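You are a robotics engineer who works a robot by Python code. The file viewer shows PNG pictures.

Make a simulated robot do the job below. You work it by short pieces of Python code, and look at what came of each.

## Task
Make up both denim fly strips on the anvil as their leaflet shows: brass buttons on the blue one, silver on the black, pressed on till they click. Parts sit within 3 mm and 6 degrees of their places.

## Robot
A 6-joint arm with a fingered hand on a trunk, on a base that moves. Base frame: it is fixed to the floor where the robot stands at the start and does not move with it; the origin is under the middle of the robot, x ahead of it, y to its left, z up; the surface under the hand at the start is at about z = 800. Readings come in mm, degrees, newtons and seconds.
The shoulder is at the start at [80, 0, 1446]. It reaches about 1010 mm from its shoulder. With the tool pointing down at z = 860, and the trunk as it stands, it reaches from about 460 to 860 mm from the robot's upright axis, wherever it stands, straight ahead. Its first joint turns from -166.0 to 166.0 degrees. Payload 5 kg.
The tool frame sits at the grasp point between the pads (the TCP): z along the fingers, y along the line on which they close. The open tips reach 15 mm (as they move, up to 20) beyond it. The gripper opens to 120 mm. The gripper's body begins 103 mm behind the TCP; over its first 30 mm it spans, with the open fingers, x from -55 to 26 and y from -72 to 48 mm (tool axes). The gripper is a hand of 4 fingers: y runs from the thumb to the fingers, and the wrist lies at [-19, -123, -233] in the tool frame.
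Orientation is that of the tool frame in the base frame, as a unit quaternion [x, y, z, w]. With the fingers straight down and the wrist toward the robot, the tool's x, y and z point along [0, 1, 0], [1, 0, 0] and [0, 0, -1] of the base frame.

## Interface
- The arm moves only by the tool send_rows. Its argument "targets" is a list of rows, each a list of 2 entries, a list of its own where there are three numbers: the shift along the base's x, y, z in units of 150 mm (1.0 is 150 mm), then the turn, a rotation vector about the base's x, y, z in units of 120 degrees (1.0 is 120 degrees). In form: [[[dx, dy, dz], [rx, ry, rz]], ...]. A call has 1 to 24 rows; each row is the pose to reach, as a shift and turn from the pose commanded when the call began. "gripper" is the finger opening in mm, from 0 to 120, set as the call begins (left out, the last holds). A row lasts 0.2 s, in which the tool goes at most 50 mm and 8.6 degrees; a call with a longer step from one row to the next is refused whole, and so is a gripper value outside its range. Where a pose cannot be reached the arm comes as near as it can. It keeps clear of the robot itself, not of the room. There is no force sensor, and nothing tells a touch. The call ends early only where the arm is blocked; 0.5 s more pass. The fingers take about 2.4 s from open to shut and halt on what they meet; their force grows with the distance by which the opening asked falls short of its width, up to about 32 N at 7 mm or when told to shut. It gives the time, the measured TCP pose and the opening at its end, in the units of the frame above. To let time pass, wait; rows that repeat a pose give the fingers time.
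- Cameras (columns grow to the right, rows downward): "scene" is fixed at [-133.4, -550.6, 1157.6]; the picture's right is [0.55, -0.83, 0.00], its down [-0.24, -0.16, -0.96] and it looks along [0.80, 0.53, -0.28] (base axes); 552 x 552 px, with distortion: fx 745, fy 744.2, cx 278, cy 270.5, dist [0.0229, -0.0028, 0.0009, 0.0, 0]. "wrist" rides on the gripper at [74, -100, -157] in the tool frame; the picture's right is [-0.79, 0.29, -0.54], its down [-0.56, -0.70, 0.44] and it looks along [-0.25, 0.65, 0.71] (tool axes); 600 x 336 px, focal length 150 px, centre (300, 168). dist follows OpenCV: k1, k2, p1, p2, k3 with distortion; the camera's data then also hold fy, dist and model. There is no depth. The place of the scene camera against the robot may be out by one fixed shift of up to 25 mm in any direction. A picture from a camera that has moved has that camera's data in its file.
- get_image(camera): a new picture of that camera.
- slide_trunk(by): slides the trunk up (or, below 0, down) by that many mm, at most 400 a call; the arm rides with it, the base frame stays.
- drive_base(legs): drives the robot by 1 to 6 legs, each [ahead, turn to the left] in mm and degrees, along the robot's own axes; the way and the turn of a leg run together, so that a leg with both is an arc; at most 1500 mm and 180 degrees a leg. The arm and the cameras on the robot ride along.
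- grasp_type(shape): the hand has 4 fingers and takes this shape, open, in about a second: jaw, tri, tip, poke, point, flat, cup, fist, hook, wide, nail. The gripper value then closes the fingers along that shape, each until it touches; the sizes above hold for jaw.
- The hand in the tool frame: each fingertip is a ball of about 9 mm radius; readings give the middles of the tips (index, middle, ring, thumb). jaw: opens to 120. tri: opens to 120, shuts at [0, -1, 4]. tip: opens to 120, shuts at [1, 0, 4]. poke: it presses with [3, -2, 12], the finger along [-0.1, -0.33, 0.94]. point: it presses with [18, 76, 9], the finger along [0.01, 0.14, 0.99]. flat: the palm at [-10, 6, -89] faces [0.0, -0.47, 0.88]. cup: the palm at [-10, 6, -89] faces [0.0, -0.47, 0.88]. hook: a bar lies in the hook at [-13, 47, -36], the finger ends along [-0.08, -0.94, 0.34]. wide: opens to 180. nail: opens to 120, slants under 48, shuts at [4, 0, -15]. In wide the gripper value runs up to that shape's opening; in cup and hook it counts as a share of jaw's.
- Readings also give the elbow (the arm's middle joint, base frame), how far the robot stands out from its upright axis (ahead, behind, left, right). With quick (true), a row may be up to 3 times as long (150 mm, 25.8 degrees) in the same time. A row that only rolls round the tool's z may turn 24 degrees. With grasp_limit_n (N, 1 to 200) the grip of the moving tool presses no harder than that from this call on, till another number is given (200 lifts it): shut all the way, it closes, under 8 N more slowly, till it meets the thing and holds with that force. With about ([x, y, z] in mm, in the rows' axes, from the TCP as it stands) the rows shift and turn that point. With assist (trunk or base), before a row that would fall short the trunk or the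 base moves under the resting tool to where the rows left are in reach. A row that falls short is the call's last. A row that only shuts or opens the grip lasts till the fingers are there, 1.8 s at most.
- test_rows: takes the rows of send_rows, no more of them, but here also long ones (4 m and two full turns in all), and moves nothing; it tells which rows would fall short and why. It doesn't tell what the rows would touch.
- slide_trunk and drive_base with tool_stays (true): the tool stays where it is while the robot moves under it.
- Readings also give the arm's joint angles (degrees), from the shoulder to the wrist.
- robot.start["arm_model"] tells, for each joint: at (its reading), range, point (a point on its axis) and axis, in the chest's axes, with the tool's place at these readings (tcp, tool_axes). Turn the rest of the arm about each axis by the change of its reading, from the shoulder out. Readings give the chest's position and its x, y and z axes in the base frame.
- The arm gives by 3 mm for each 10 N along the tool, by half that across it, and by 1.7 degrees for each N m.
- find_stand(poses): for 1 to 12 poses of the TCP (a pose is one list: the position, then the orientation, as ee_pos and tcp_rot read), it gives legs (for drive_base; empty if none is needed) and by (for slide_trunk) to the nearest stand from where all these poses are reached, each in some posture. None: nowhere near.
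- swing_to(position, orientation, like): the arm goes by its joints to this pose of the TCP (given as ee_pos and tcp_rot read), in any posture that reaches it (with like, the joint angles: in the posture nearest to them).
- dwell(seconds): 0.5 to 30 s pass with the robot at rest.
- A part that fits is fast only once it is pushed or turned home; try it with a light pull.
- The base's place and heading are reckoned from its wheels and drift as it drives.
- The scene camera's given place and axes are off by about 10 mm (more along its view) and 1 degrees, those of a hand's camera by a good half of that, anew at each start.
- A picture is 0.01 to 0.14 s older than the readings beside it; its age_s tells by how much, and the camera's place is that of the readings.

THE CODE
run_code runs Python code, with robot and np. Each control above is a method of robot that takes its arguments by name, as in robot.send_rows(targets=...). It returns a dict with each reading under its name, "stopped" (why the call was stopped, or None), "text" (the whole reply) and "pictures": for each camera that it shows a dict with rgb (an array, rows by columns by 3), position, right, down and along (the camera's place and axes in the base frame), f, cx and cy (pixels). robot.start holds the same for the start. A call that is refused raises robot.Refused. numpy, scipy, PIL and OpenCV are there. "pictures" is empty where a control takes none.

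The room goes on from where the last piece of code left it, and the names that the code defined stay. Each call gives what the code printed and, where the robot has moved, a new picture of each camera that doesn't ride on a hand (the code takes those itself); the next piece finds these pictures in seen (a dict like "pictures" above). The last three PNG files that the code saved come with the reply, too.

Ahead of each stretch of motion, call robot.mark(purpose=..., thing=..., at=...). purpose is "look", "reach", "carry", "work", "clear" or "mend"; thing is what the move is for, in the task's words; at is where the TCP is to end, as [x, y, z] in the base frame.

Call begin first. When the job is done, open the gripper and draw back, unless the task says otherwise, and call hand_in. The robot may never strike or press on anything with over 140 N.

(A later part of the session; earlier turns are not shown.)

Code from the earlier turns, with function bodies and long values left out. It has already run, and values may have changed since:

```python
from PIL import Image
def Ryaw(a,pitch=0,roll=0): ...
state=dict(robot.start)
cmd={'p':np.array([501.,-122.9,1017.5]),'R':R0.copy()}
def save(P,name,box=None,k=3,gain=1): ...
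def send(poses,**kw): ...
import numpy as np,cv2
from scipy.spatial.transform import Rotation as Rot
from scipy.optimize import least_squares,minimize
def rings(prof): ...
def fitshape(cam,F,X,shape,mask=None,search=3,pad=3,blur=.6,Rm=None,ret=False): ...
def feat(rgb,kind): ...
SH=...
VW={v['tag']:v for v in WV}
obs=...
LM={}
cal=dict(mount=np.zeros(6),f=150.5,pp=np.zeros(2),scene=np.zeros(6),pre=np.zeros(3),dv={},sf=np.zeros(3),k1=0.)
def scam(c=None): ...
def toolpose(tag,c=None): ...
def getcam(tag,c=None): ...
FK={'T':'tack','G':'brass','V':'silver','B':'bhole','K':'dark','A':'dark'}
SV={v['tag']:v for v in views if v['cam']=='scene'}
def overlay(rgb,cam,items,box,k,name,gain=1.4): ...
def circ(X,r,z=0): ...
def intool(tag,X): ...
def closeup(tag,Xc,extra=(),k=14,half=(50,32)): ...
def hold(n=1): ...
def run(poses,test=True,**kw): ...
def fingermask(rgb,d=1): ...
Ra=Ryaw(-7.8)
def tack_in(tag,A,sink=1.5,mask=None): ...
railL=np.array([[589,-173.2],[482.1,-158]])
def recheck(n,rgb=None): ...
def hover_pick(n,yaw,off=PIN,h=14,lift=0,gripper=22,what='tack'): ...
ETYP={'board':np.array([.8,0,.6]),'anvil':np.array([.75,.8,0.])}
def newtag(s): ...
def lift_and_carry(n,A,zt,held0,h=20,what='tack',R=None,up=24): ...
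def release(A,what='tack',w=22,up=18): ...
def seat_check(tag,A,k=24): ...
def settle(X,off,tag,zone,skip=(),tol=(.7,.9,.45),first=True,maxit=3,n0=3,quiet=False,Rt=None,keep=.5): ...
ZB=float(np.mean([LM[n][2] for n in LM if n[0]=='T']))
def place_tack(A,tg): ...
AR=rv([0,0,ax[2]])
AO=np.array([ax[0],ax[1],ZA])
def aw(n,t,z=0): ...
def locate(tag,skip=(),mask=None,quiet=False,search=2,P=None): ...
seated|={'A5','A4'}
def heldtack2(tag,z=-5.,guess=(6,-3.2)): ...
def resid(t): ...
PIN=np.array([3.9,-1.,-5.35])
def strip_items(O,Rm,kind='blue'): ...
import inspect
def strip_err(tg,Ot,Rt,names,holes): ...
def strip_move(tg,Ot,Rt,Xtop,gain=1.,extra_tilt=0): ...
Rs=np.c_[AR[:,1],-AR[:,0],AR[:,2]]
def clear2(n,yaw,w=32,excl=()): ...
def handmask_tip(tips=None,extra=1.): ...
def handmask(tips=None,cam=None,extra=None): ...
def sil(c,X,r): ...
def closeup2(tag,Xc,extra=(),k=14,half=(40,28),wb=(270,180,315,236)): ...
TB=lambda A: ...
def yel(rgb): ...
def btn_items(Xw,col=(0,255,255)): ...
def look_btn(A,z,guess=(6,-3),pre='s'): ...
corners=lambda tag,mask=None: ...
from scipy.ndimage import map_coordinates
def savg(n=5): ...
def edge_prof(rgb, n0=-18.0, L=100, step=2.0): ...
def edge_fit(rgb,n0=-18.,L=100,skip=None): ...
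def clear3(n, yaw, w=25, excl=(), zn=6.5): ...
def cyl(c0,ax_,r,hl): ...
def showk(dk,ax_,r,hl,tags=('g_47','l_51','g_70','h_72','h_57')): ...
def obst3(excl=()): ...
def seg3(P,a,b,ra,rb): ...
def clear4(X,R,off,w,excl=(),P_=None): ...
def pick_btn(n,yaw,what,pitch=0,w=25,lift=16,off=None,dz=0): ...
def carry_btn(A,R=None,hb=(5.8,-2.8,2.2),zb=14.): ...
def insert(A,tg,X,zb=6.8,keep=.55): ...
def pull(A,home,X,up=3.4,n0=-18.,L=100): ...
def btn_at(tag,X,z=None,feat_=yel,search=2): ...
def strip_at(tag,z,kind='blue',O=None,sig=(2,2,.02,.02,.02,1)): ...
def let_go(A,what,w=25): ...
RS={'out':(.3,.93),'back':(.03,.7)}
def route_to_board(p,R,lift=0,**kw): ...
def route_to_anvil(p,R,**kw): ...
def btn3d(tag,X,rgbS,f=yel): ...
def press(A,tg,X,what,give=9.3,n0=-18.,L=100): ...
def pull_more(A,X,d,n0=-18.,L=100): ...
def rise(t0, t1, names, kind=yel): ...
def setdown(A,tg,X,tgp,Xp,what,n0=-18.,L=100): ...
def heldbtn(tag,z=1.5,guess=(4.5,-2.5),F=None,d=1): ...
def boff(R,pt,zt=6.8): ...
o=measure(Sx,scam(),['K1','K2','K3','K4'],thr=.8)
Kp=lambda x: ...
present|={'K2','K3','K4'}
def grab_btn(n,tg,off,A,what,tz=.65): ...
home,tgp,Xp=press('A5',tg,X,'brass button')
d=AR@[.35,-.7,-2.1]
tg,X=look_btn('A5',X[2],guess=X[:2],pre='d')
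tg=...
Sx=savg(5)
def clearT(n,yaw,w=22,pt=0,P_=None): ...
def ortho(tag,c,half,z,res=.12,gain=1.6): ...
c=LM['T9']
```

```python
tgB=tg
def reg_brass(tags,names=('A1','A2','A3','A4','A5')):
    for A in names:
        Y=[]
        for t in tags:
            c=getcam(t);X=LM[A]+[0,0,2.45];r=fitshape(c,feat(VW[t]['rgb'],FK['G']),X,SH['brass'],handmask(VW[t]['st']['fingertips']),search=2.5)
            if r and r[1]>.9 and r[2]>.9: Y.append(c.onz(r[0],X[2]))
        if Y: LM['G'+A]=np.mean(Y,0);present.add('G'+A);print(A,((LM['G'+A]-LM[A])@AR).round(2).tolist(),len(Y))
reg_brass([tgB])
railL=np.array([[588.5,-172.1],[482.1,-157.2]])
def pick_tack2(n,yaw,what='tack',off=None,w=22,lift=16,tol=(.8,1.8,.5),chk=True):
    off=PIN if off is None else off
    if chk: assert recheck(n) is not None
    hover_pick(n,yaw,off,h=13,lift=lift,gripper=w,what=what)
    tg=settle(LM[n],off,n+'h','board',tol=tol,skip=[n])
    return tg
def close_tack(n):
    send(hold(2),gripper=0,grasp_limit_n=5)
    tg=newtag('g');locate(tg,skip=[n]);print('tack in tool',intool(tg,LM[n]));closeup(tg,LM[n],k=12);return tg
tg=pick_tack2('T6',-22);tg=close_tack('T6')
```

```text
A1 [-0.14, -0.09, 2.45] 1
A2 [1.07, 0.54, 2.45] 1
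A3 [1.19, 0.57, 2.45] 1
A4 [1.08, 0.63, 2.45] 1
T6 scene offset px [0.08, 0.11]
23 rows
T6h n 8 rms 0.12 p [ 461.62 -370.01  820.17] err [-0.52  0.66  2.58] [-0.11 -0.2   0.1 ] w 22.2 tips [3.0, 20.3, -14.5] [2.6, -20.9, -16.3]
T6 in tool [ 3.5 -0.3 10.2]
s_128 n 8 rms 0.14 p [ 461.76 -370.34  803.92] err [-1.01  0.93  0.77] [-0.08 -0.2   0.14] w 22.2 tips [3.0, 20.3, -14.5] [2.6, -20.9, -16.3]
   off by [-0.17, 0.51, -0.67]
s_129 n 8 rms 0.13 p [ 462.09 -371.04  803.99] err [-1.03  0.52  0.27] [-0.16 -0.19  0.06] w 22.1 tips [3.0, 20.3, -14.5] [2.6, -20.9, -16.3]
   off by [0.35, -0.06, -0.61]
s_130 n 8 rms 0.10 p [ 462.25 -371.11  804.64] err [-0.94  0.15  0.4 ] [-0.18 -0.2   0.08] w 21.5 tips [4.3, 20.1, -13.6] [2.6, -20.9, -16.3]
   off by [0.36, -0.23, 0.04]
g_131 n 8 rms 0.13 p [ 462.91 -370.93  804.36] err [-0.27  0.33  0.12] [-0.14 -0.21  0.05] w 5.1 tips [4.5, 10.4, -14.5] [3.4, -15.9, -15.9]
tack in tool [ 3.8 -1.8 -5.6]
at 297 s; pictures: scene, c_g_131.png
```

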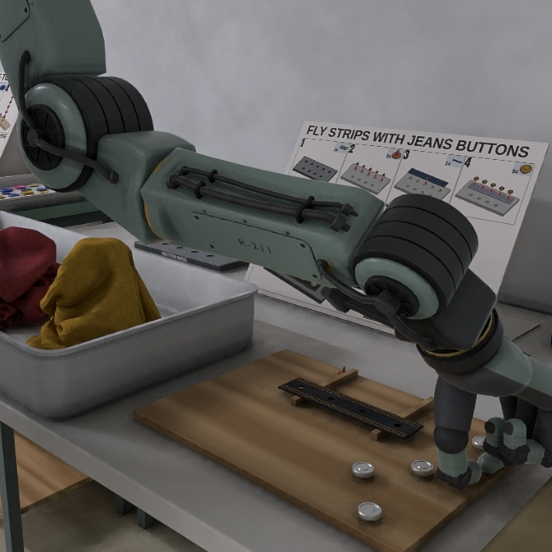

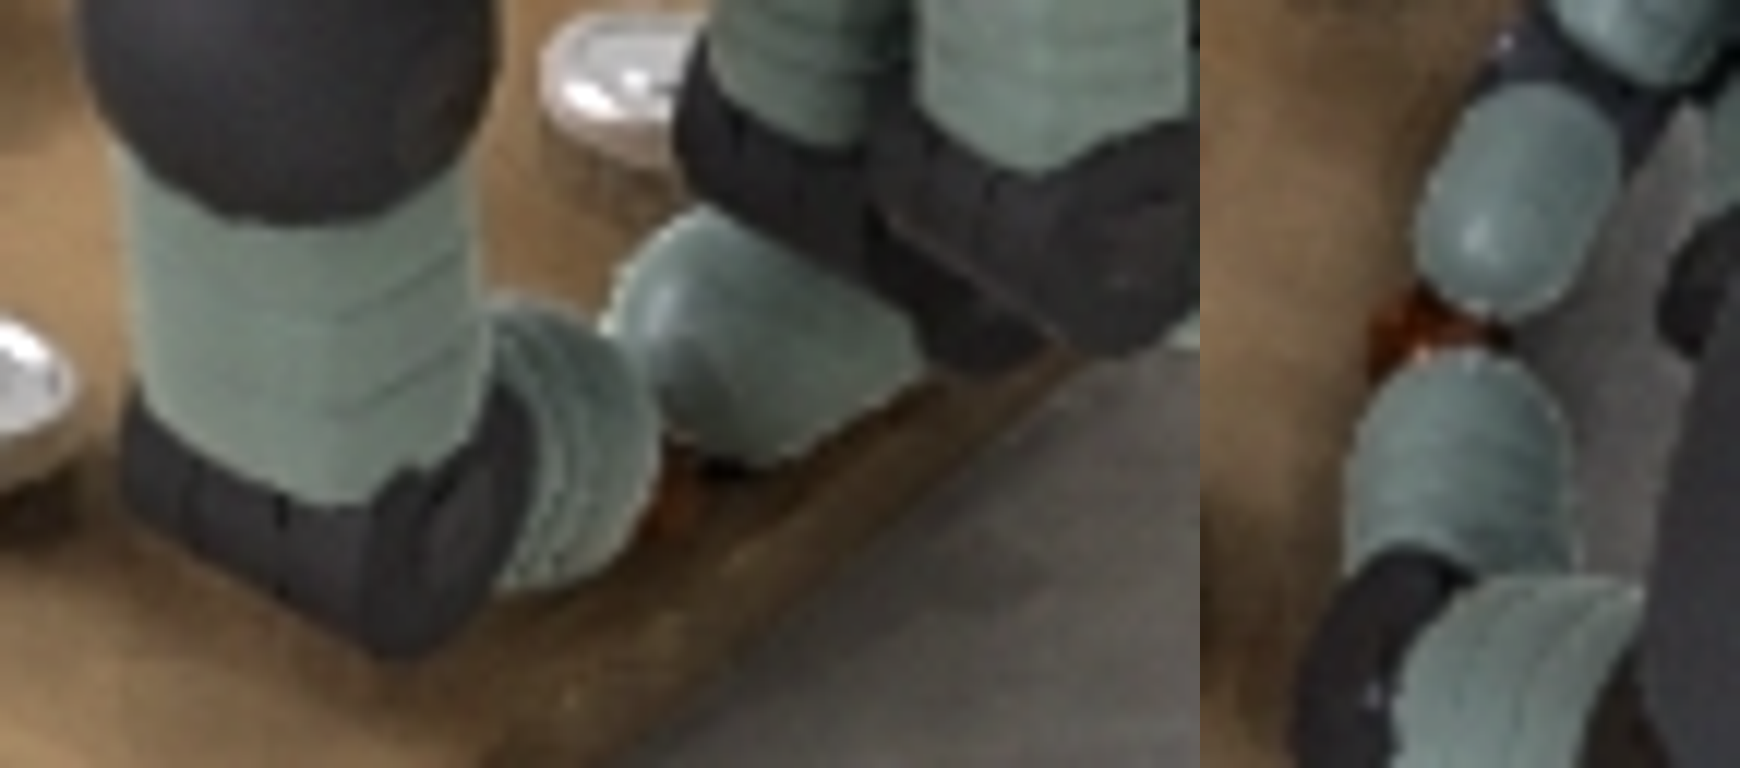

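```python
RS['back']=(.03,.6)
def carry_tack2(n,A,what='tack',h=14):
    t,tg=lift_and_carry(n,A,-4.5,(5.4,-2.8),what=what)
    assert 2<state['width']<8
    ps_=route_to_anvil(t+[0,0,h]-ETYP['anvil'],Ra);run(ps_)
    tg=newtag('h');locate(tg);print(intool(tg,LM[A]),heldtack2(tg),resid(tg));closeup(tg,LM[A],k=16,half=(30,22));return tg
tg=carry_tack2('T6','A6')
```

```text
lifted; width 5.0 [4.5, 10.4, -14.5] [3.4, -15.9, -15.9]
h_133 n 1 rms 0.02 p [913.32 408.89 822.94] err [-1.53 -0.38 -0.15] [ 0.04 -0.12 -0.32] w 4.3 tips [4.5, 10.4, -14.5] [2.7, -16.0, -17.2]
[ 6.6 -1.8  8.2] ([4.73, -1.3, -5.0], 0.88) {'GA1': [0.02, 0.02]}
at 303 s; pictures: scene, c_l_132.png, c_h_133.png
```

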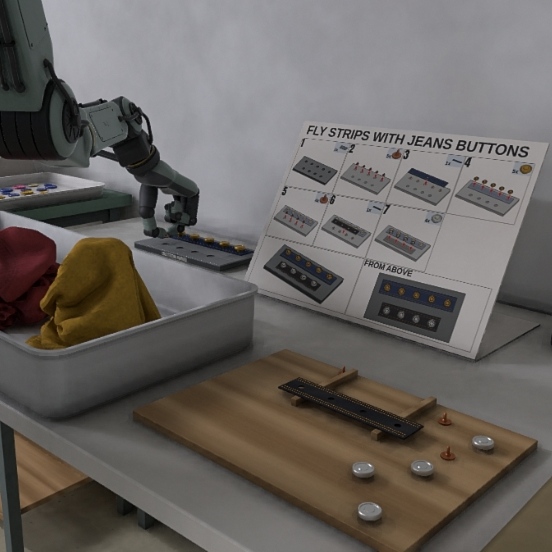

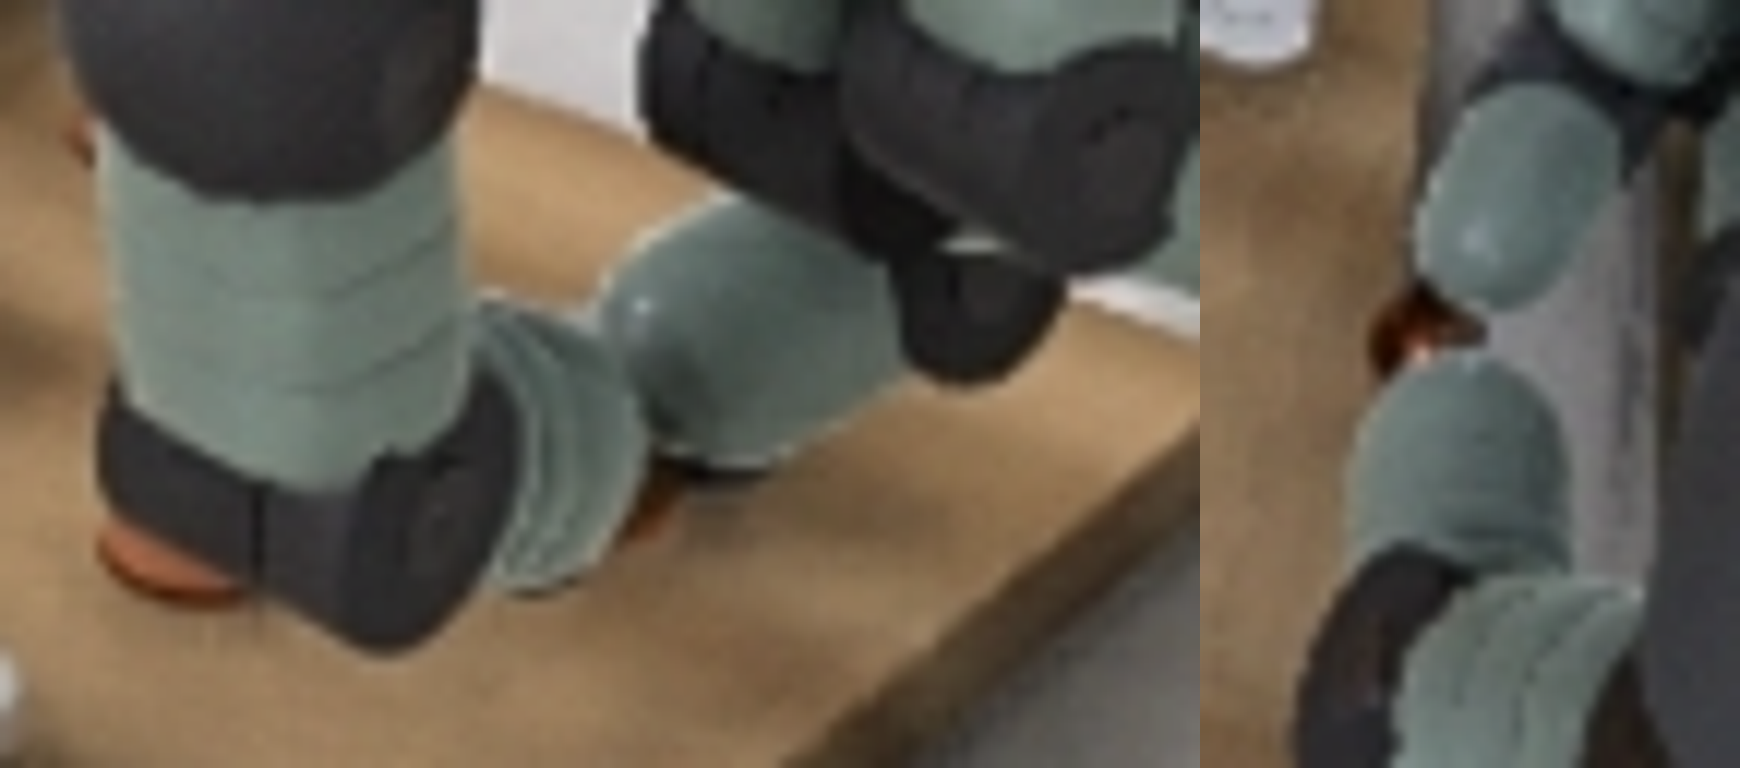

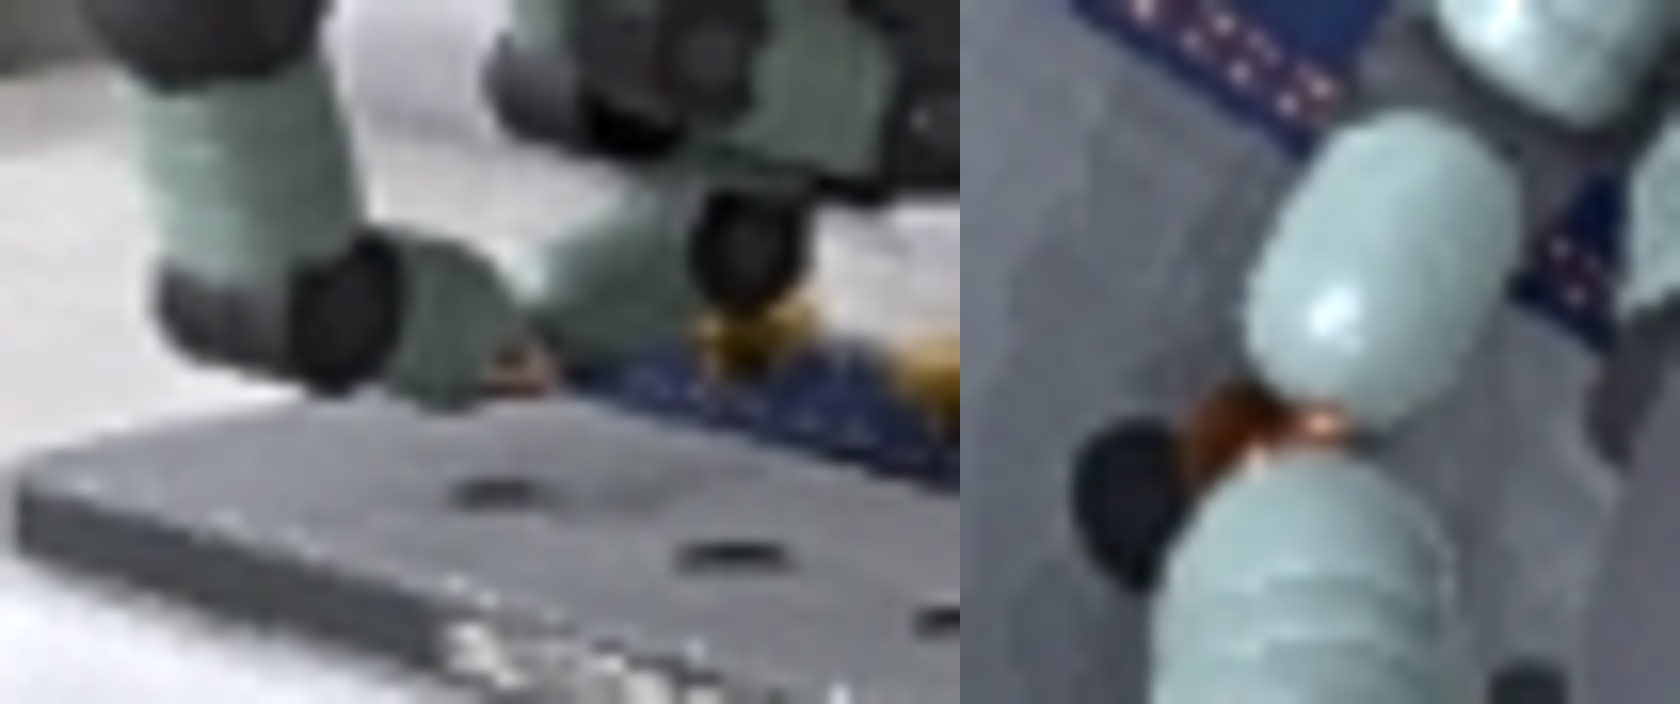

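```python
it=[(aw(np.array([32,32,-88,-88]),np.array([120,-120,-120,120])),(0,255,0)),(circ(LM['A6'],7.25),(0,255,0)),(circ(LM['A7'],7.25),(0,255,0))]+strip_items(aw(1.24,0,2.4),Rs)[:1]
overlay(VW[tg]['rgb'],getcam(tg),it,(225,130,405,290),8,'b.png',1.5)
```

```text
at 303 s; pictures: b.png
```

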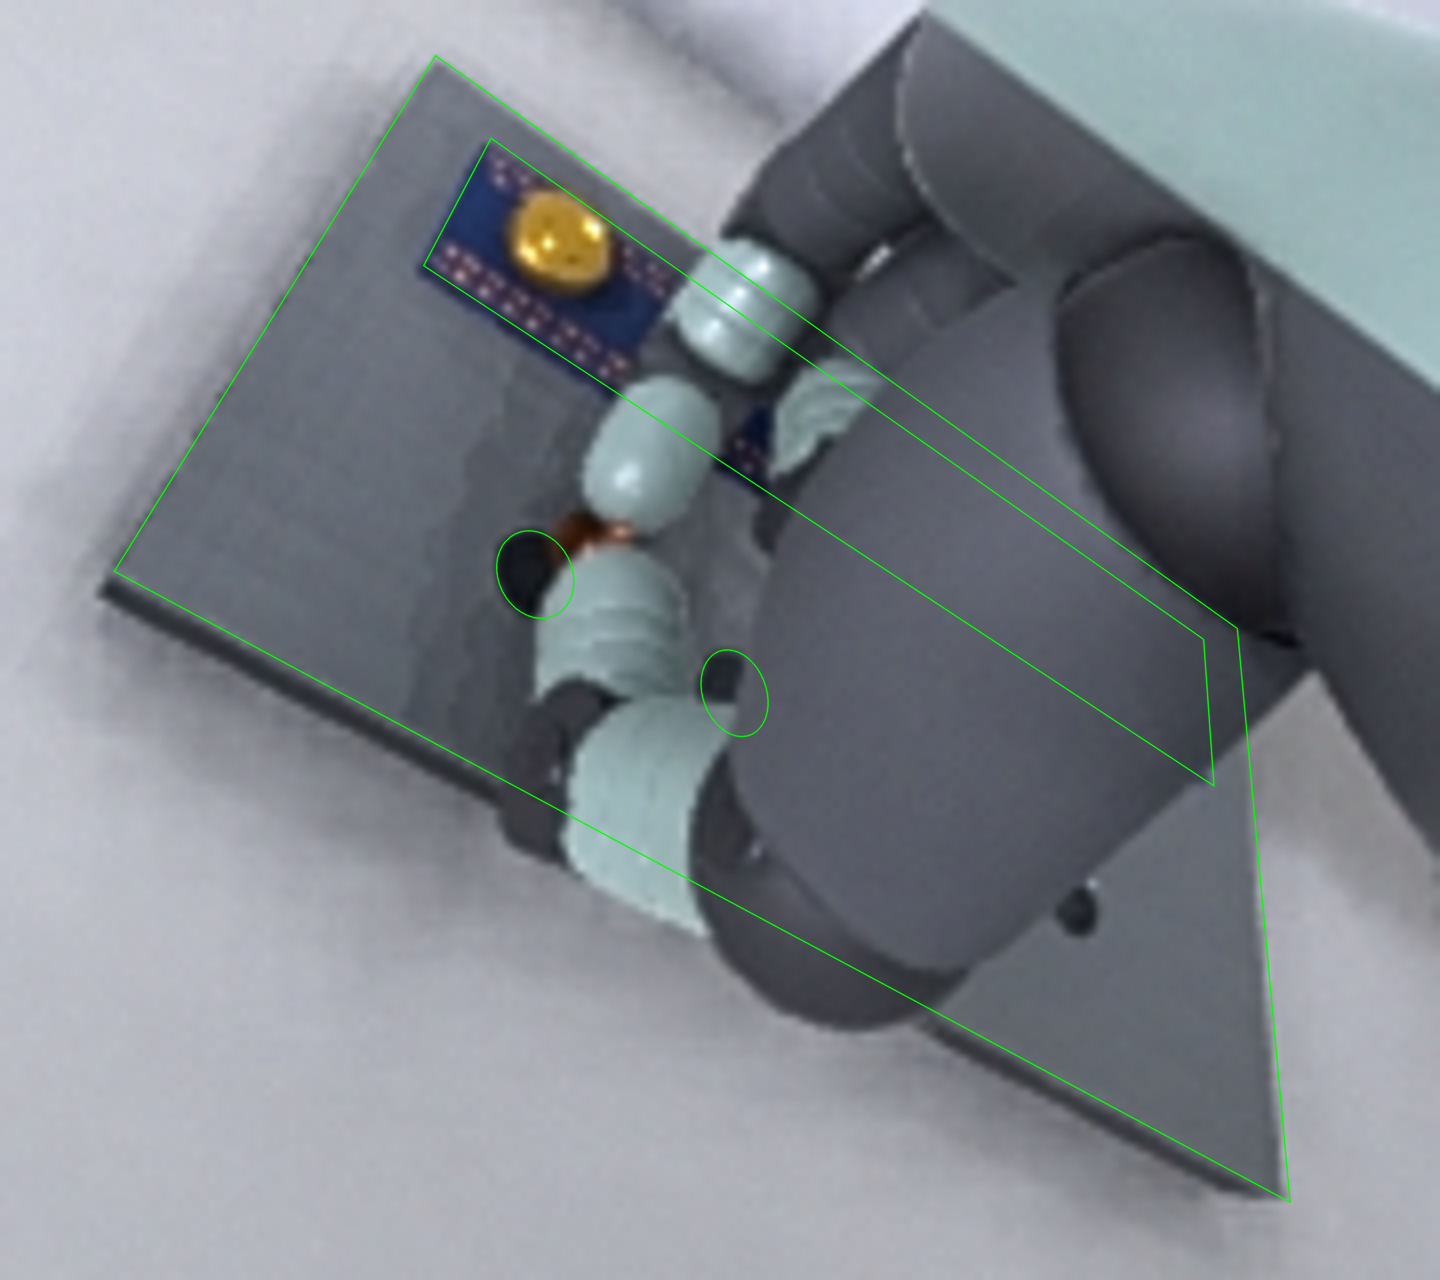

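```python
from scipy.ndimage import spline_filter
EDG={'L':('n',119.5,1,(-80,26)),'R':('n',-119.,-1,(-80,26)),'B':('t',31.6,1,(-112,112)),'F':('t',-88.,-1,(-112,112))}
EOFF={k:0. for k in list(EDG)+['Ft']};TH=[14.]
def epts(k,s,u,z): return aw(s,u,z) if EDG[k[0]][0]=='n' else aw(u,s,z)
def edge_meas(tag,m=None):
    v=VW[tag];g=spline_filter(v['rgb'].astype(float).mean(2));c=getcam(tag);m=handmask(v['st']['fingertips']) if m is None else m
    m=cv2.erode(m.astype(np.uint8),np.ones((5,5),np.uint8))>0
    Cn=(c.C-AO)@AR;out=[]
    for k,(al,u0,sg,(a,b)) in EDG.items():
        side=((Cn[1] if al=='n' else Cn[0])-u0)*sg
        jobs=[(k,0.,1)] if side<-3 else [(k,-TH[0],1)]
        if k=='F' and side>35: jobs.append(('Ft',0.,-1))
        for kk,z,sign in jobs:
            for s in np.arange(a,b,5.):
                if k=='F' and z<=0 and side>0 and abs(s)<45: continue
                P0=epts(k,s,u0,z);uv=c.proj(P0);tn=c.proj(epts(k,s+1,u0,z))-uv;nr=np.array([tn[1],-tn[0]]);nr/=np.linalg.norm(nr)
                if nr@(c.proj(epts(k,s,u0+sg,z))-uv)<0: nr=-nr
                x=np.linspace(-2.6,2.6,27);Q=uv+np.outer(x,nr);tn/=np.linalg.norm(tn)
                if Q.min()<3 or Q[:,0].max()>596 or Q[:,1].max()>332 or not m[Q[:,1].round().astype(int),Q[:,0].round().astype(int)].all(): continue
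                f=np.mean([map_coordinates(g,(Q+tn*j).T[::-1],order=3,prefilter=False) for j in(-1,0,1)],0);gr=np.gradient(f,x)*sign;i=gr.argmax()
                if gr[i]<12 or i<4 or i>22: continue
                w=np.clip(gr-.5*gr[i],0,None)*(np.abs(x-x[i])<1.3);out.append((kk,s,z,uv+nr*(w@x/w.sum()),nr))
    return out
def edge_res(tag,E):
    c=getcam(tag);return np.array([(c.proj(epts(k,s,EDG[k[0]][1]+EDG[k[0]][2]*EOFF[k],z))-uv)@nr for k,s,z,uv,nr in E])
for t in('h_72','s_76','h_86','p_88','h_97','h_112','h_122','o_127','B2h','l_56','tipw','h_133'):
    E=edge_meas(t);r=edge_res(t,E);ks=np.array([e[0]+('b' if e[2]<0 else '') for e in E])
    print(t,{str(k):(int((ks==k).sum()),round(float(np.median(r[ks==k])),2)) for k in sorted(set(ks))})
```

```text
h_72 {'B': (9, -0.33), 'Fb': (10, 0.14), 'Lb': (22, -0.21), 'R': (22, -0.41)}
s_76 {'B': (11, -0.16), 'Fb': (5, 0.08), 'Lb': (22, 0.18), 'R': (21, -0.28)}
h_86 {'B': (16, -0.27), 'Fb': (3, 0.07), 'L': (16, -0.2), 'R': (20, -0.27)}
p_88 {'B': (13, -0.45), 'Fb': (11, 0.06), 'L': (16, -0.41), 'R': (22, -0.4)}
h_97 {'B': (19, -0.47), 'Fb': (3, -0.11), 'L': (20, -0.49), 'R': (12, -0.53)}
h_112 {'B': (28, -0.47), 'Fb': (1, 1.88), 'L': (21, -0.44)}
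h_122 {'B': (21, -0.34), 'Fb': (8, 1.51), 'L': (20, -0.38)}
o_127 {'B': (38, -0.35), 'Fb': (9, 1.48), 'L': (19, -0.51)}
B2h {'B': (38, -0.01), 'Fb': (24, 1.25), 'Ft': (22, -0.9), 'L': (22, -0.11)}
l_56 {'B': (39, 0.1), 'Fb': (24, 1.22), 'Ft': (24, -0.81), 'L': (22, -0.04)}
tipw {'B': (40, -0.18), 'Fb': (19, 0.85), 'Ft': (18, -0.27), 'L': (22, -0.17)}
h_133 {'B': (9, 0.09), 'Fb': (22, 0.73), 'Ft': (23, -0.82), 'Lb': (21, -0.36), 'R': (13, 0.26)}
at 303 s; pictures: none, as the robot has not moved
```

```python
def tightmask(tag):
    v=VW[tag];rgb=v['rgb'].astype(float);tips=np.array(v['st']['fingertips'])
    m=np.ones(rgb.shape[:2],np.uint8)
    P=(np.array([(720,230),(930,10),(1440,0),(1440,870),(1310,680),(970,975),(860,1035),(760,990),(700,940),(560,865),(495,810),(540,690),(735,700),(760,560),(775,460)])+.5)/8-.5+[225,130]
    cv2.fillPoly(m,[np.round(P*16).astype(np.int32)],0,8,4);m[:,405:]=0
    m=cv2.erode(m,cv2.getStructuringElement(cv2.MORPH_CROSS,(3,3)))>0
    return m&fingermask(rgb)
def pocket_obs(tag,names):
    rgb=VW[tag]['rgb'].astype(float);c=getcam(tag);m=tightmask(tag);o={}
    cop=cv2.dilate(((rgb[...,0]-rgb[...,2])>14).astype(np.uint8),np.ones((3,3),np.uint8))==0
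    for A in names:
        r=fitshape(c,feat(VW[tag]['rgb'],'dark'),LM[A],SH['pocket'],m&cop,search=1.5)
        if r: o[A]=((r[0]-c.proj(LM[A])).round(2).tolist(),round(float(r[1]),2),round(float(r[2]),2),r[0])
    return o
o=pocket_obs(tg,['A6','A7','A9']);print({k:v[:3] for k,v in o.items()})
```

```text
Traceback (most recent call last):
  File "code171", line 15, in <module>
    o=pocket_obs(tg,['A6','A7','A9']);print({k:v[:3] for k,v in o.items()})
  File "code171", line 12, in pocket_obs
    r=fitshape(c,feat(VW[tag]['rgb'],'dark'),LM[A],SH['pocket'],m&cop,search=1.5)
ValueError: all the input array dimensions except for the concatenation axis must match exactly, but along dimension 0, the array at index 0 has size 1 and the array at index 2 has size 40
at 303 s; pictures: none, as the robot has not moved
```

```python
def pocket_obs(tag,names):
    rgb=VW[tag]['rgb'].astype(float);c=getcam(tag);m=tightmask(tag);o={}
    cop=cv2.dilate(((rgb[...,0]-rgb[...,2])>14).astype(np.uint8),np.ones((3,3),np.uint8))==0
    for A in names:
        try: r=fitshape(c,feat(VW[tag]['rgb'],'dark'),LM[A],SH['pocket'],m&cop,search=2)
        except ValueError: r=None
        if r: o[A]=((r[0]-c.proj(LM[A])).round(2).tolist(),round(float(r[1]),2),round(float(r[2]),2),r[0])
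    return o
o=pocket_obs(tg,['A6','A7','A9']);print({k:v[:3] for k,v in o.items()})
im=VW[tg]['rgb'].copy();m=tightmask(tg);im[~m]=(im[~m]*.6+[90,0,0]).clip(0,255);save(im,'b.png',box=(265,170,385,270),k=10,gain=1.4)
```

```text
{}
at 303 s; pictures: b.png
```

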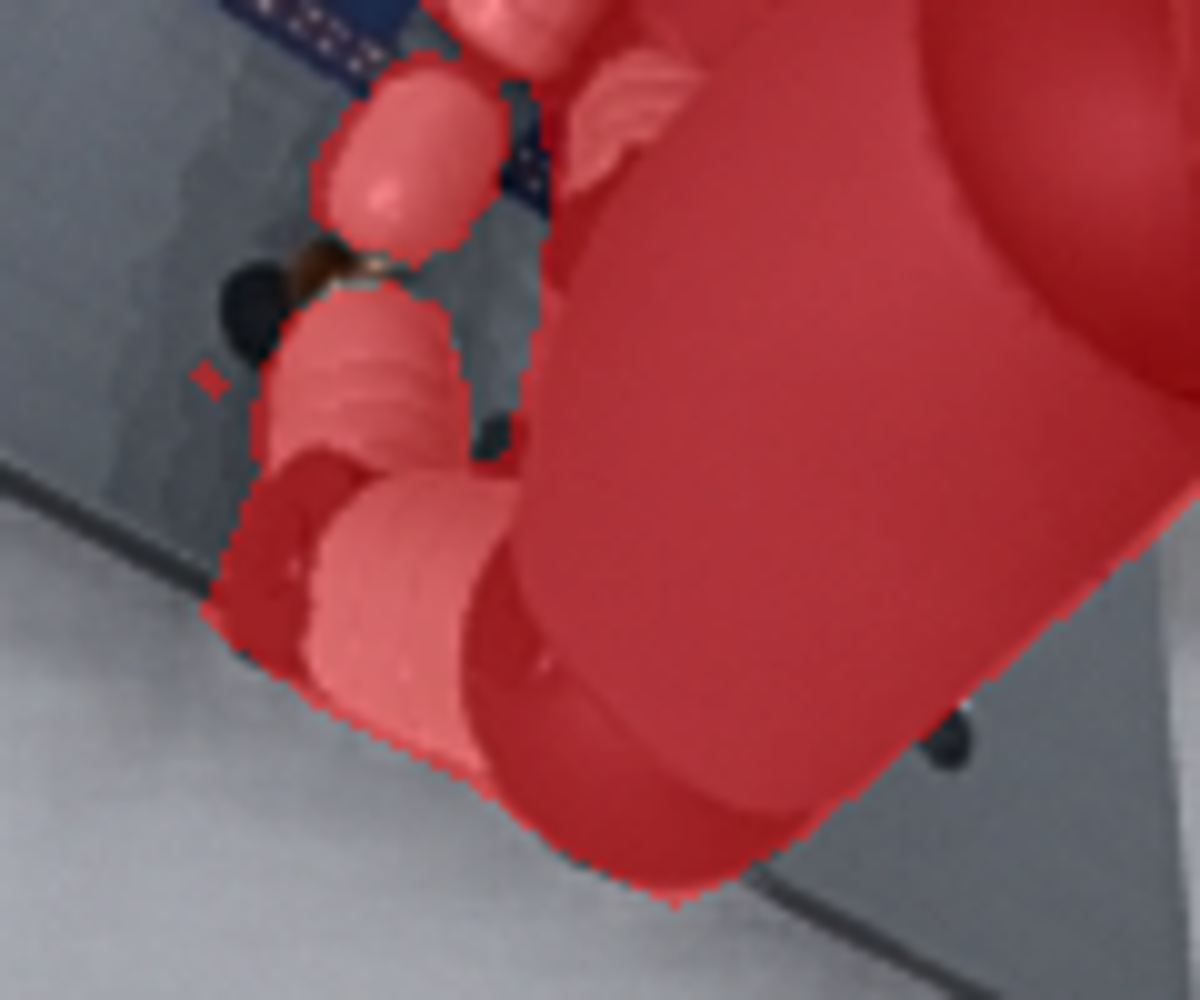

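```python
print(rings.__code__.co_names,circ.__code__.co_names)
TH=np.linspace(0,2*np.pi,40,endpoint=False);ATH=14.
src=inspect.getsource(edge_meas).replace('TH[0]','ATH');exec(src)
o=pocket_obs(tg,['A6','A7','A9']);print({k:v[:3] for k,v in o.items()})
locate('h_122',P=VW['h_122'])
```

```text
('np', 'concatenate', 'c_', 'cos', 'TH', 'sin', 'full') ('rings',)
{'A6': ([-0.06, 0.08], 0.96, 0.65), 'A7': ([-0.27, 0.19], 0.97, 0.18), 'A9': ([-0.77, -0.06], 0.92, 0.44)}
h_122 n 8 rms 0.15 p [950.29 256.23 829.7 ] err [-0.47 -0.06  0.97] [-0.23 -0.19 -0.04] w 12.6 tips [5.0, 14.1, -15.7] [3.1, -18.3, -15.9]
at 303 s; pictures: none, as the robot has not moved
```

```python
E=edge_meas(tg);r=edge_res(tg,E);ks=np.array([e[0] for e in E]);EB={k:float(np.median(r[ks==k])) for k in set(ks)};print(EB)
locate0=locate;USE_EDGE=[True]
def locate(tag,skip=(),mask=None,quiet=False,search=2,P=None):
    p,R=locate0(tag,skip,mask,True,search,P);v=VW[tag];o=obs.get(tag,{});rms=-1
    if p[0]>850 and USE_EDGE[0] and len(o)<4:
        E=edge_meas(tag);ks=np.array([e[0] for e in E]);b=np.array([EB.get(k,0) for k in ks]);w=np.array([np.sqrt(2/(ks==k).sum())/.15 for k in ks])
        O=np.array(list(o.values())) if o else np.zeros((0,4));X=np.array([LM[n] for n in o]).reshape(-1,3)
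        def res(d):
            cal['dv'][tag]=d;e=edge_res(tag,E)-b;e=e/(1+(e/.4)**2)**.25*w
            e2=((getcam(tag).proj(X)-O[:,:2])/O[:,2:3]).ravel() if len(O) else []
            return np.r_[e,e2,d/[.7,.7,.7,.12,.12,.12]]
        s=least_squares(res,cal['dv'][tag].copy()+1e-3,diff_step=None);cal['dv'][tag]=s.x;rms=np.median(np.abs(edge_res(tag,E)-b))
        p,R=toolpose(tag);v['err']=p-v['cmd'][0];v['rerr']=Rot.from_matrix(R@v['cmd'][1].T).as_rotvec(degrees=True)
    elif o: rms=np.sqrt((np.array(list(resid(tag).values()))**2).mean())
    if not quiet:
        with np.printoptions(precision=2): print(tag,'n',len(o),'rms %.2f'%rms,'p',p,'err',v['err'],'w',v['st']['width'],'tips',v['st']['fingertips'][0],v['st']['fingertips'][3])
    return p,R
locate(tg,P=VW[tg]);ETYP['anvil']=np.array([-.3,.4,.9])
for t in('s_40','s_41','h_37','h_133'): print(t,heldtack2(t))
tg=place_tack('A6',tg)
```

```text
{np.str_('R'): 0.2583770065456196, np.str_('B'): 0.09113043041977582, np.str_('F'): 0.7445246454047766, np.str_('Ft'): -0.8196518860595505, np.str_('L'): -0.35538504507929236}
h_133 n 1 rms 0.08 p [913.28 408.9  822.97] err [-1.57 -0.38 -0.11] w 4.3 tips [4.5, 10.4, -14.5] [2.7, -16.0, -17.2]
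s_40 ([3.24, -1.17, -5.0], 0.84)
s_41 ([3.19, -1.17, -5.0], 0.83)
h_37 ([4.32, -1.8, -5.0], 0.87)
h_133 ([4.73, -1.3, -5.0], 0.88)
s_134 n 1 rms 0.06 p [913.37 410.49 811.74] err [-0.81 -0.32  0.86] w 4.3 tips [4.5, 10.4, -14.5] [3.3, -16.3, -17.3]
   off by [0.31, -0.18, 0.47]
held [ 4.7 -1.3 -5. ] [ 4.8 -1.1 -5. ] off by [0.3, -0.28, 0.47]
at 304 s; pictures: scene, c_s_134.png
```

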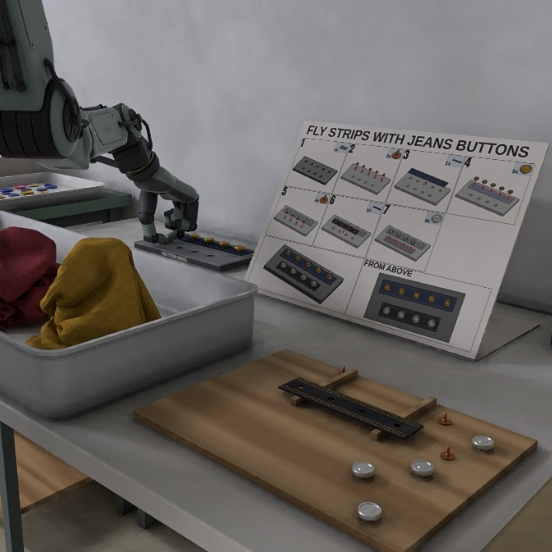

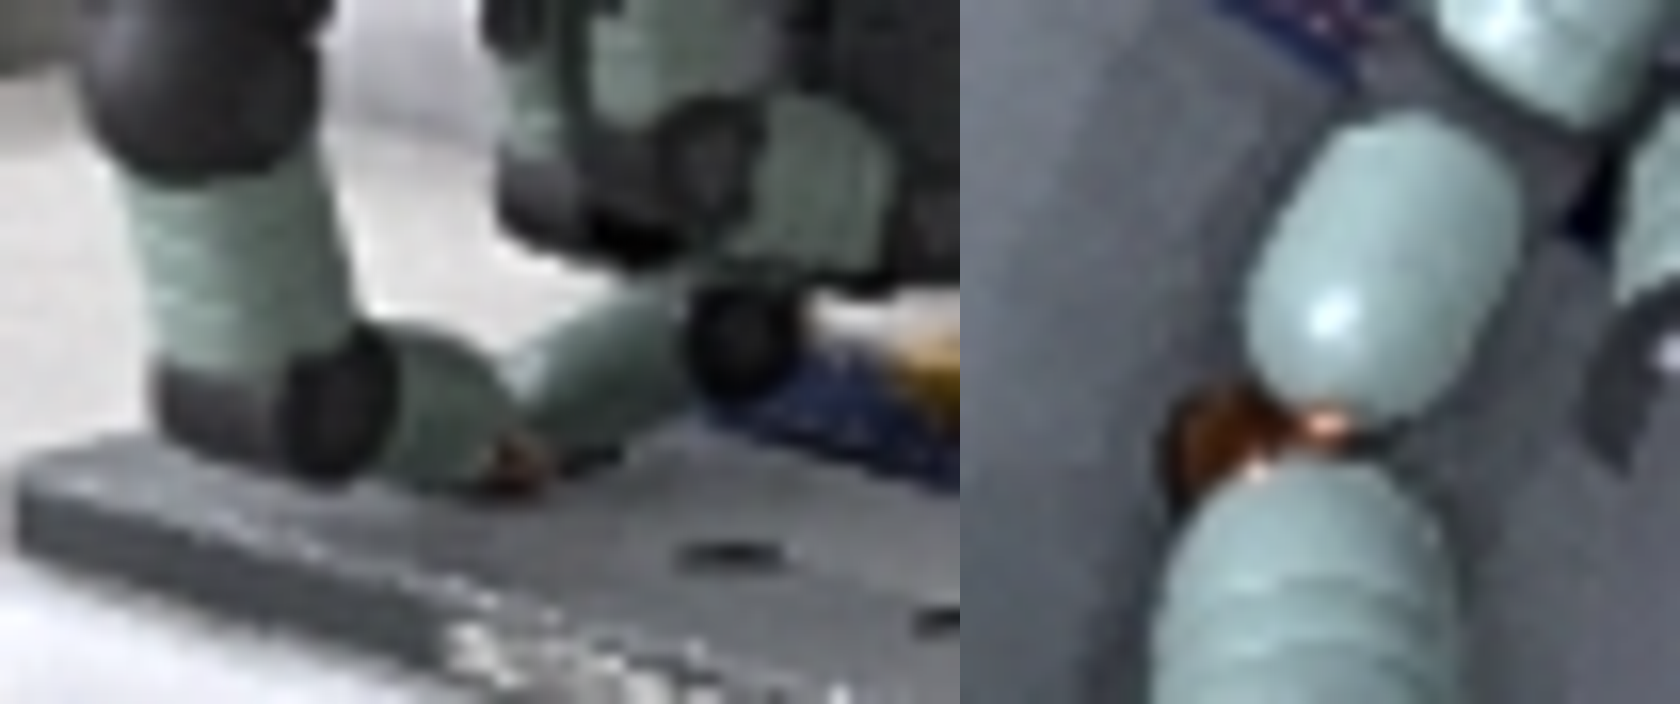

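```python
tg=release('A6',w=20)
Image.fromarray(np.vstack([seat_check(t_,A_) for t_,A_ in((tg,'A6'),)])).save('b.png')
for t_,A_ in(('o_42','A1'),('n_43','A1')): print(t_,tack_in(t_,A_))
```

```text
after opening (array([-0.4,  1. ,  0. ]), np.float64(0.94), np.float64(0.84))
o_42 (array([0. , 1.7, 0. ]), np.float64(0.94), np.float64(0.94))
n_43 (array([-1.6,  0.7,  0. ]), np.float64(0.97), np.float64(1.0))
at 305 s; pictures: scene, c_o_135.png, b.png
```

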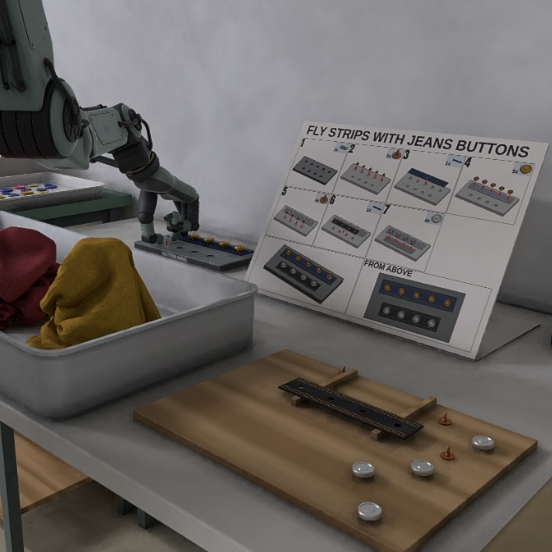

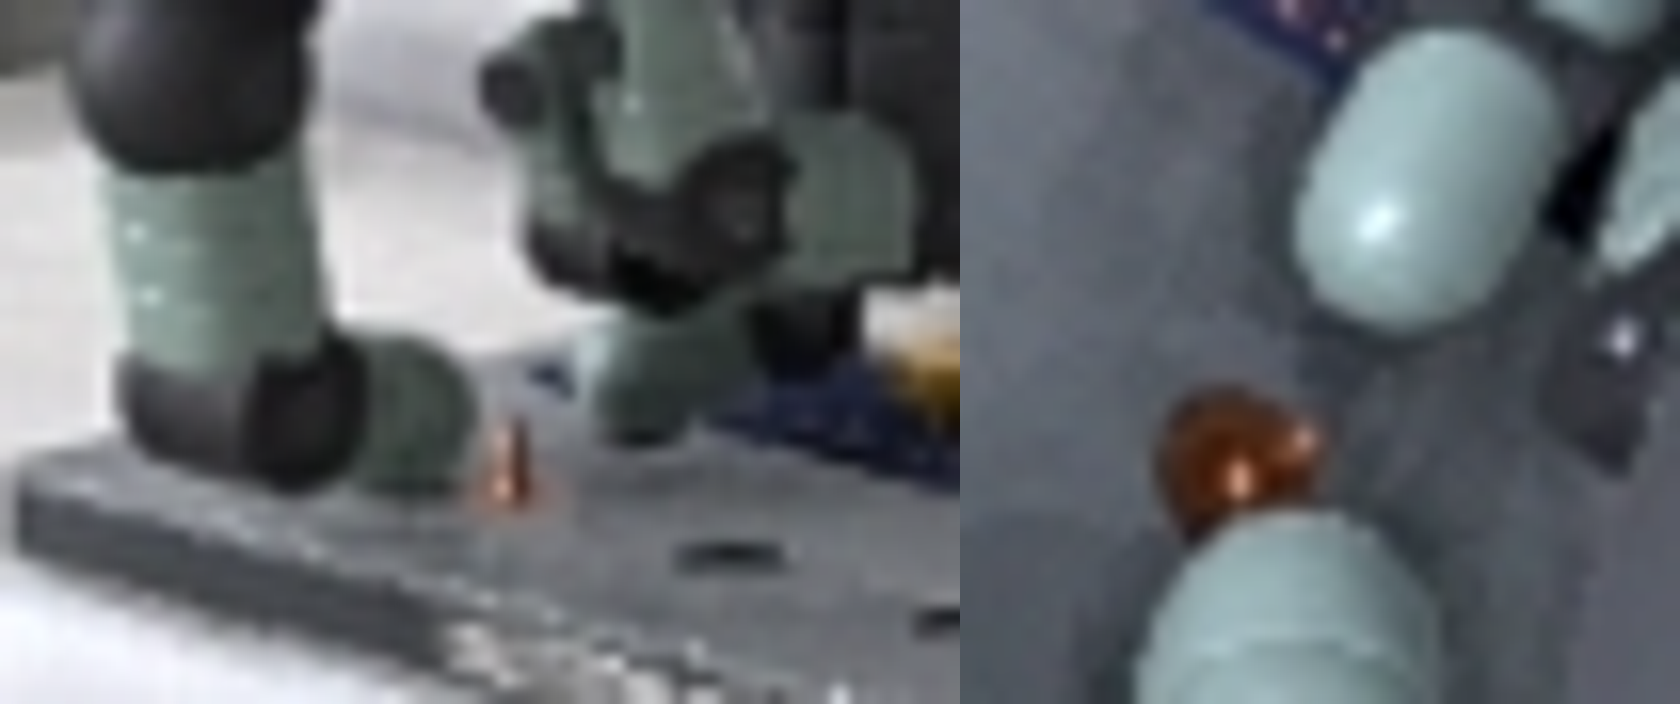

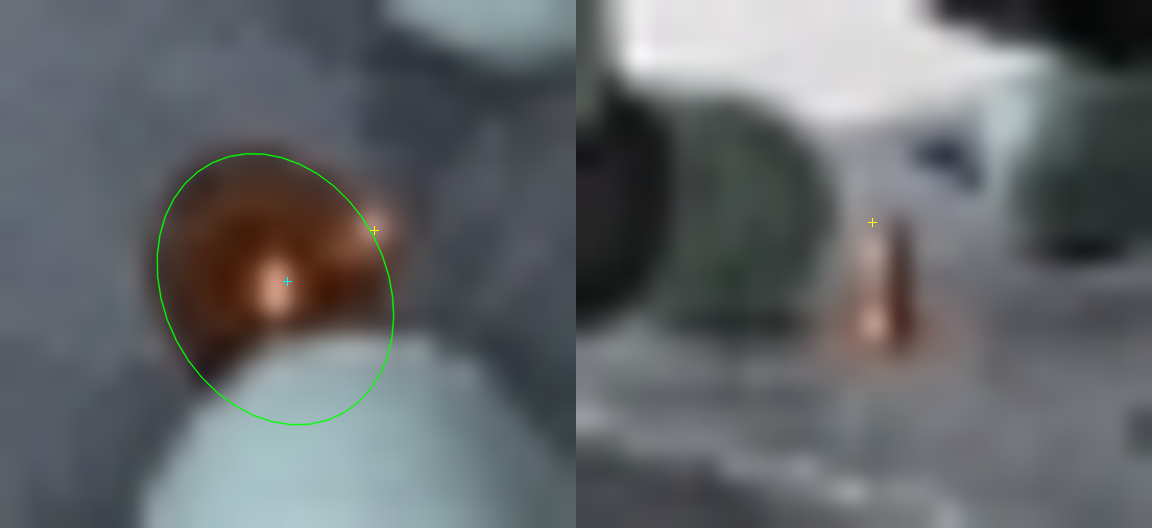

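```python
ex=[(t_,A_) for t_,A_ in(('o_42','A1'),('u_44','A1'))]+[(tg,'A6')]
print([t_ for t_ in VW if t_.startswith(('o_','u_','n_')) ])
SV[tg]=dict(SV[tg],rgb=savg(5))
Image.fromarray(np.vstack([seat_check(t_,A_,k=20) for t_,A_ in ex])).save('b.png')
```

```text
['o_9', 'n_10', 'u_11', 'o_20', 'u_21', 'o_29', 'u_30', 'o_42', 'n_43', 'u_44', 'o_49', 'o_61', 'u_62', 'o_79', 'o_92', 'o_103', 'o_117', 'o_127', 'o_135']
at 305 s; pictures: b.png
```

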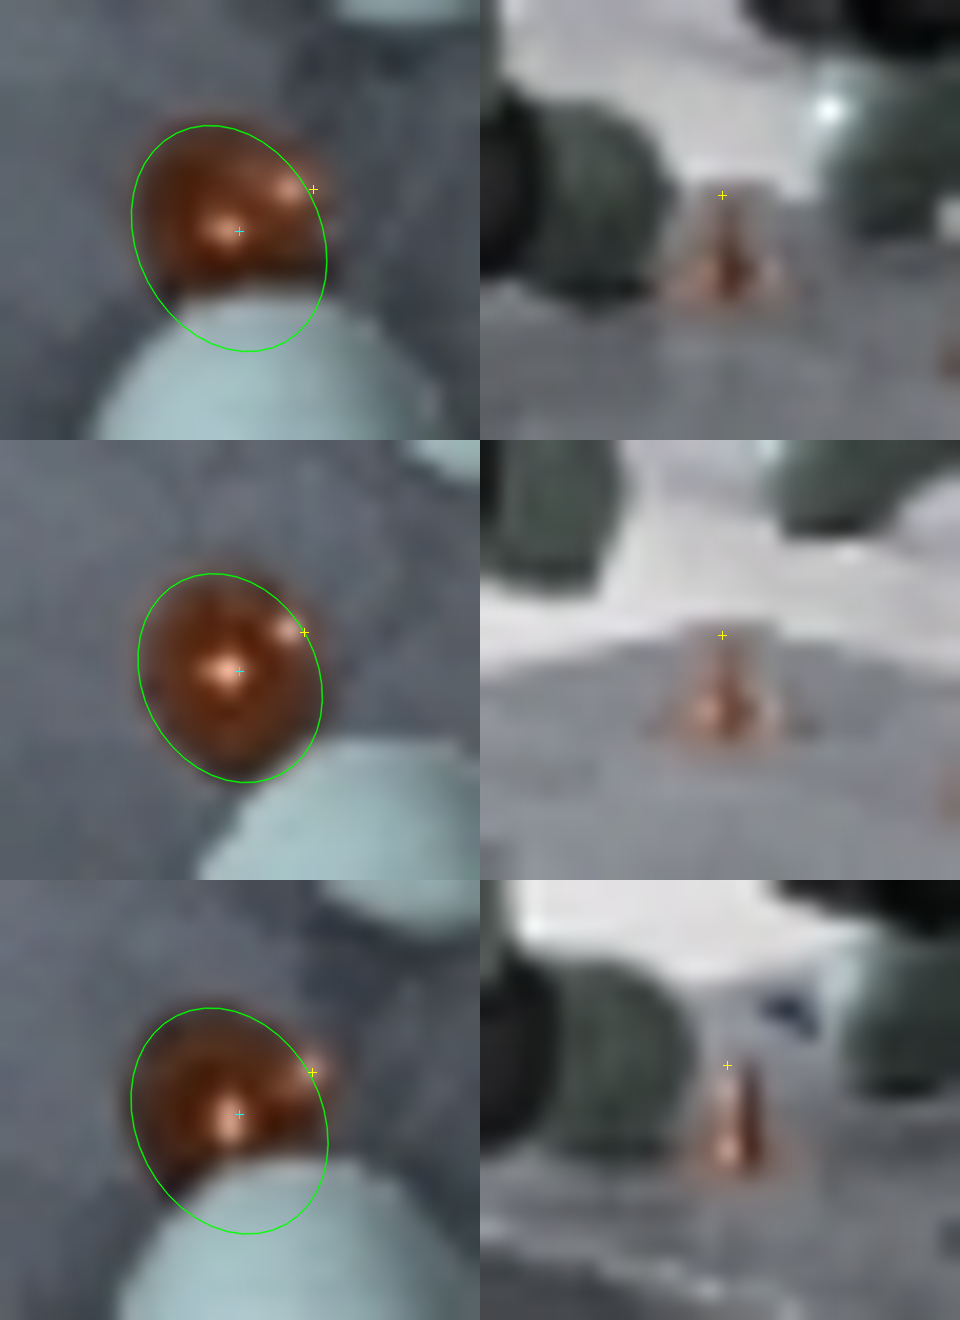

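```python
seated.add('A6');PIN=np.array([3.9,-1.2,-5.6])
P_=obst3({'T7'});print([(y,*clearT('T7',y,20,P_=P_)) for y in(15,20,25,30,35)])
tg=pick_tack2('T7',27,w=20,lift=18,tol=(.9,1.8,.62));tg=close_tack('T7')
```

```text
[(15, 2.1, 'thumb', 'V2'), (20, 5.0, 'thumb', 'V2'), (25, 7.8, 'thumb', 'V2'), (30, 9.2, 'imid', 'black'), (35, 5.9, 'imid', 'black')]
T7 scene offset px [0.0, 0.14]
23 rows
T7h n 6 rms 0.11 p [ 479.35 -335.14  818.06] err [-1.3  -0.47  0.63] w 21.4 tips [4.0, 19.4, -14.4] [2.4, -19.7, -16.5]
T7 in tool [3.7 0.1 8. ]
s_136 n 6 rms 0.16 p [ 481.43 -334.71  804.87] err [-0.25 -0.03  0.9 ] w 21.4 tips [4.0, 19.4, -14.4] [2.4, -19.7, -16.5]
   off by [0.39, -0.65, 0.43]
g_137 n 6 rms 0.14 p [ 481.24 -334.98  805.08] err [-0.44 -0.3   1.1 ] w 5.2 tips [4.3, 10.6, -13.9] [2.9, -16.2, -15.5]
tack in tool [ 4.4 -1.6 -5. ]
at 313 s; pictures: scene, c_g_137.png
```

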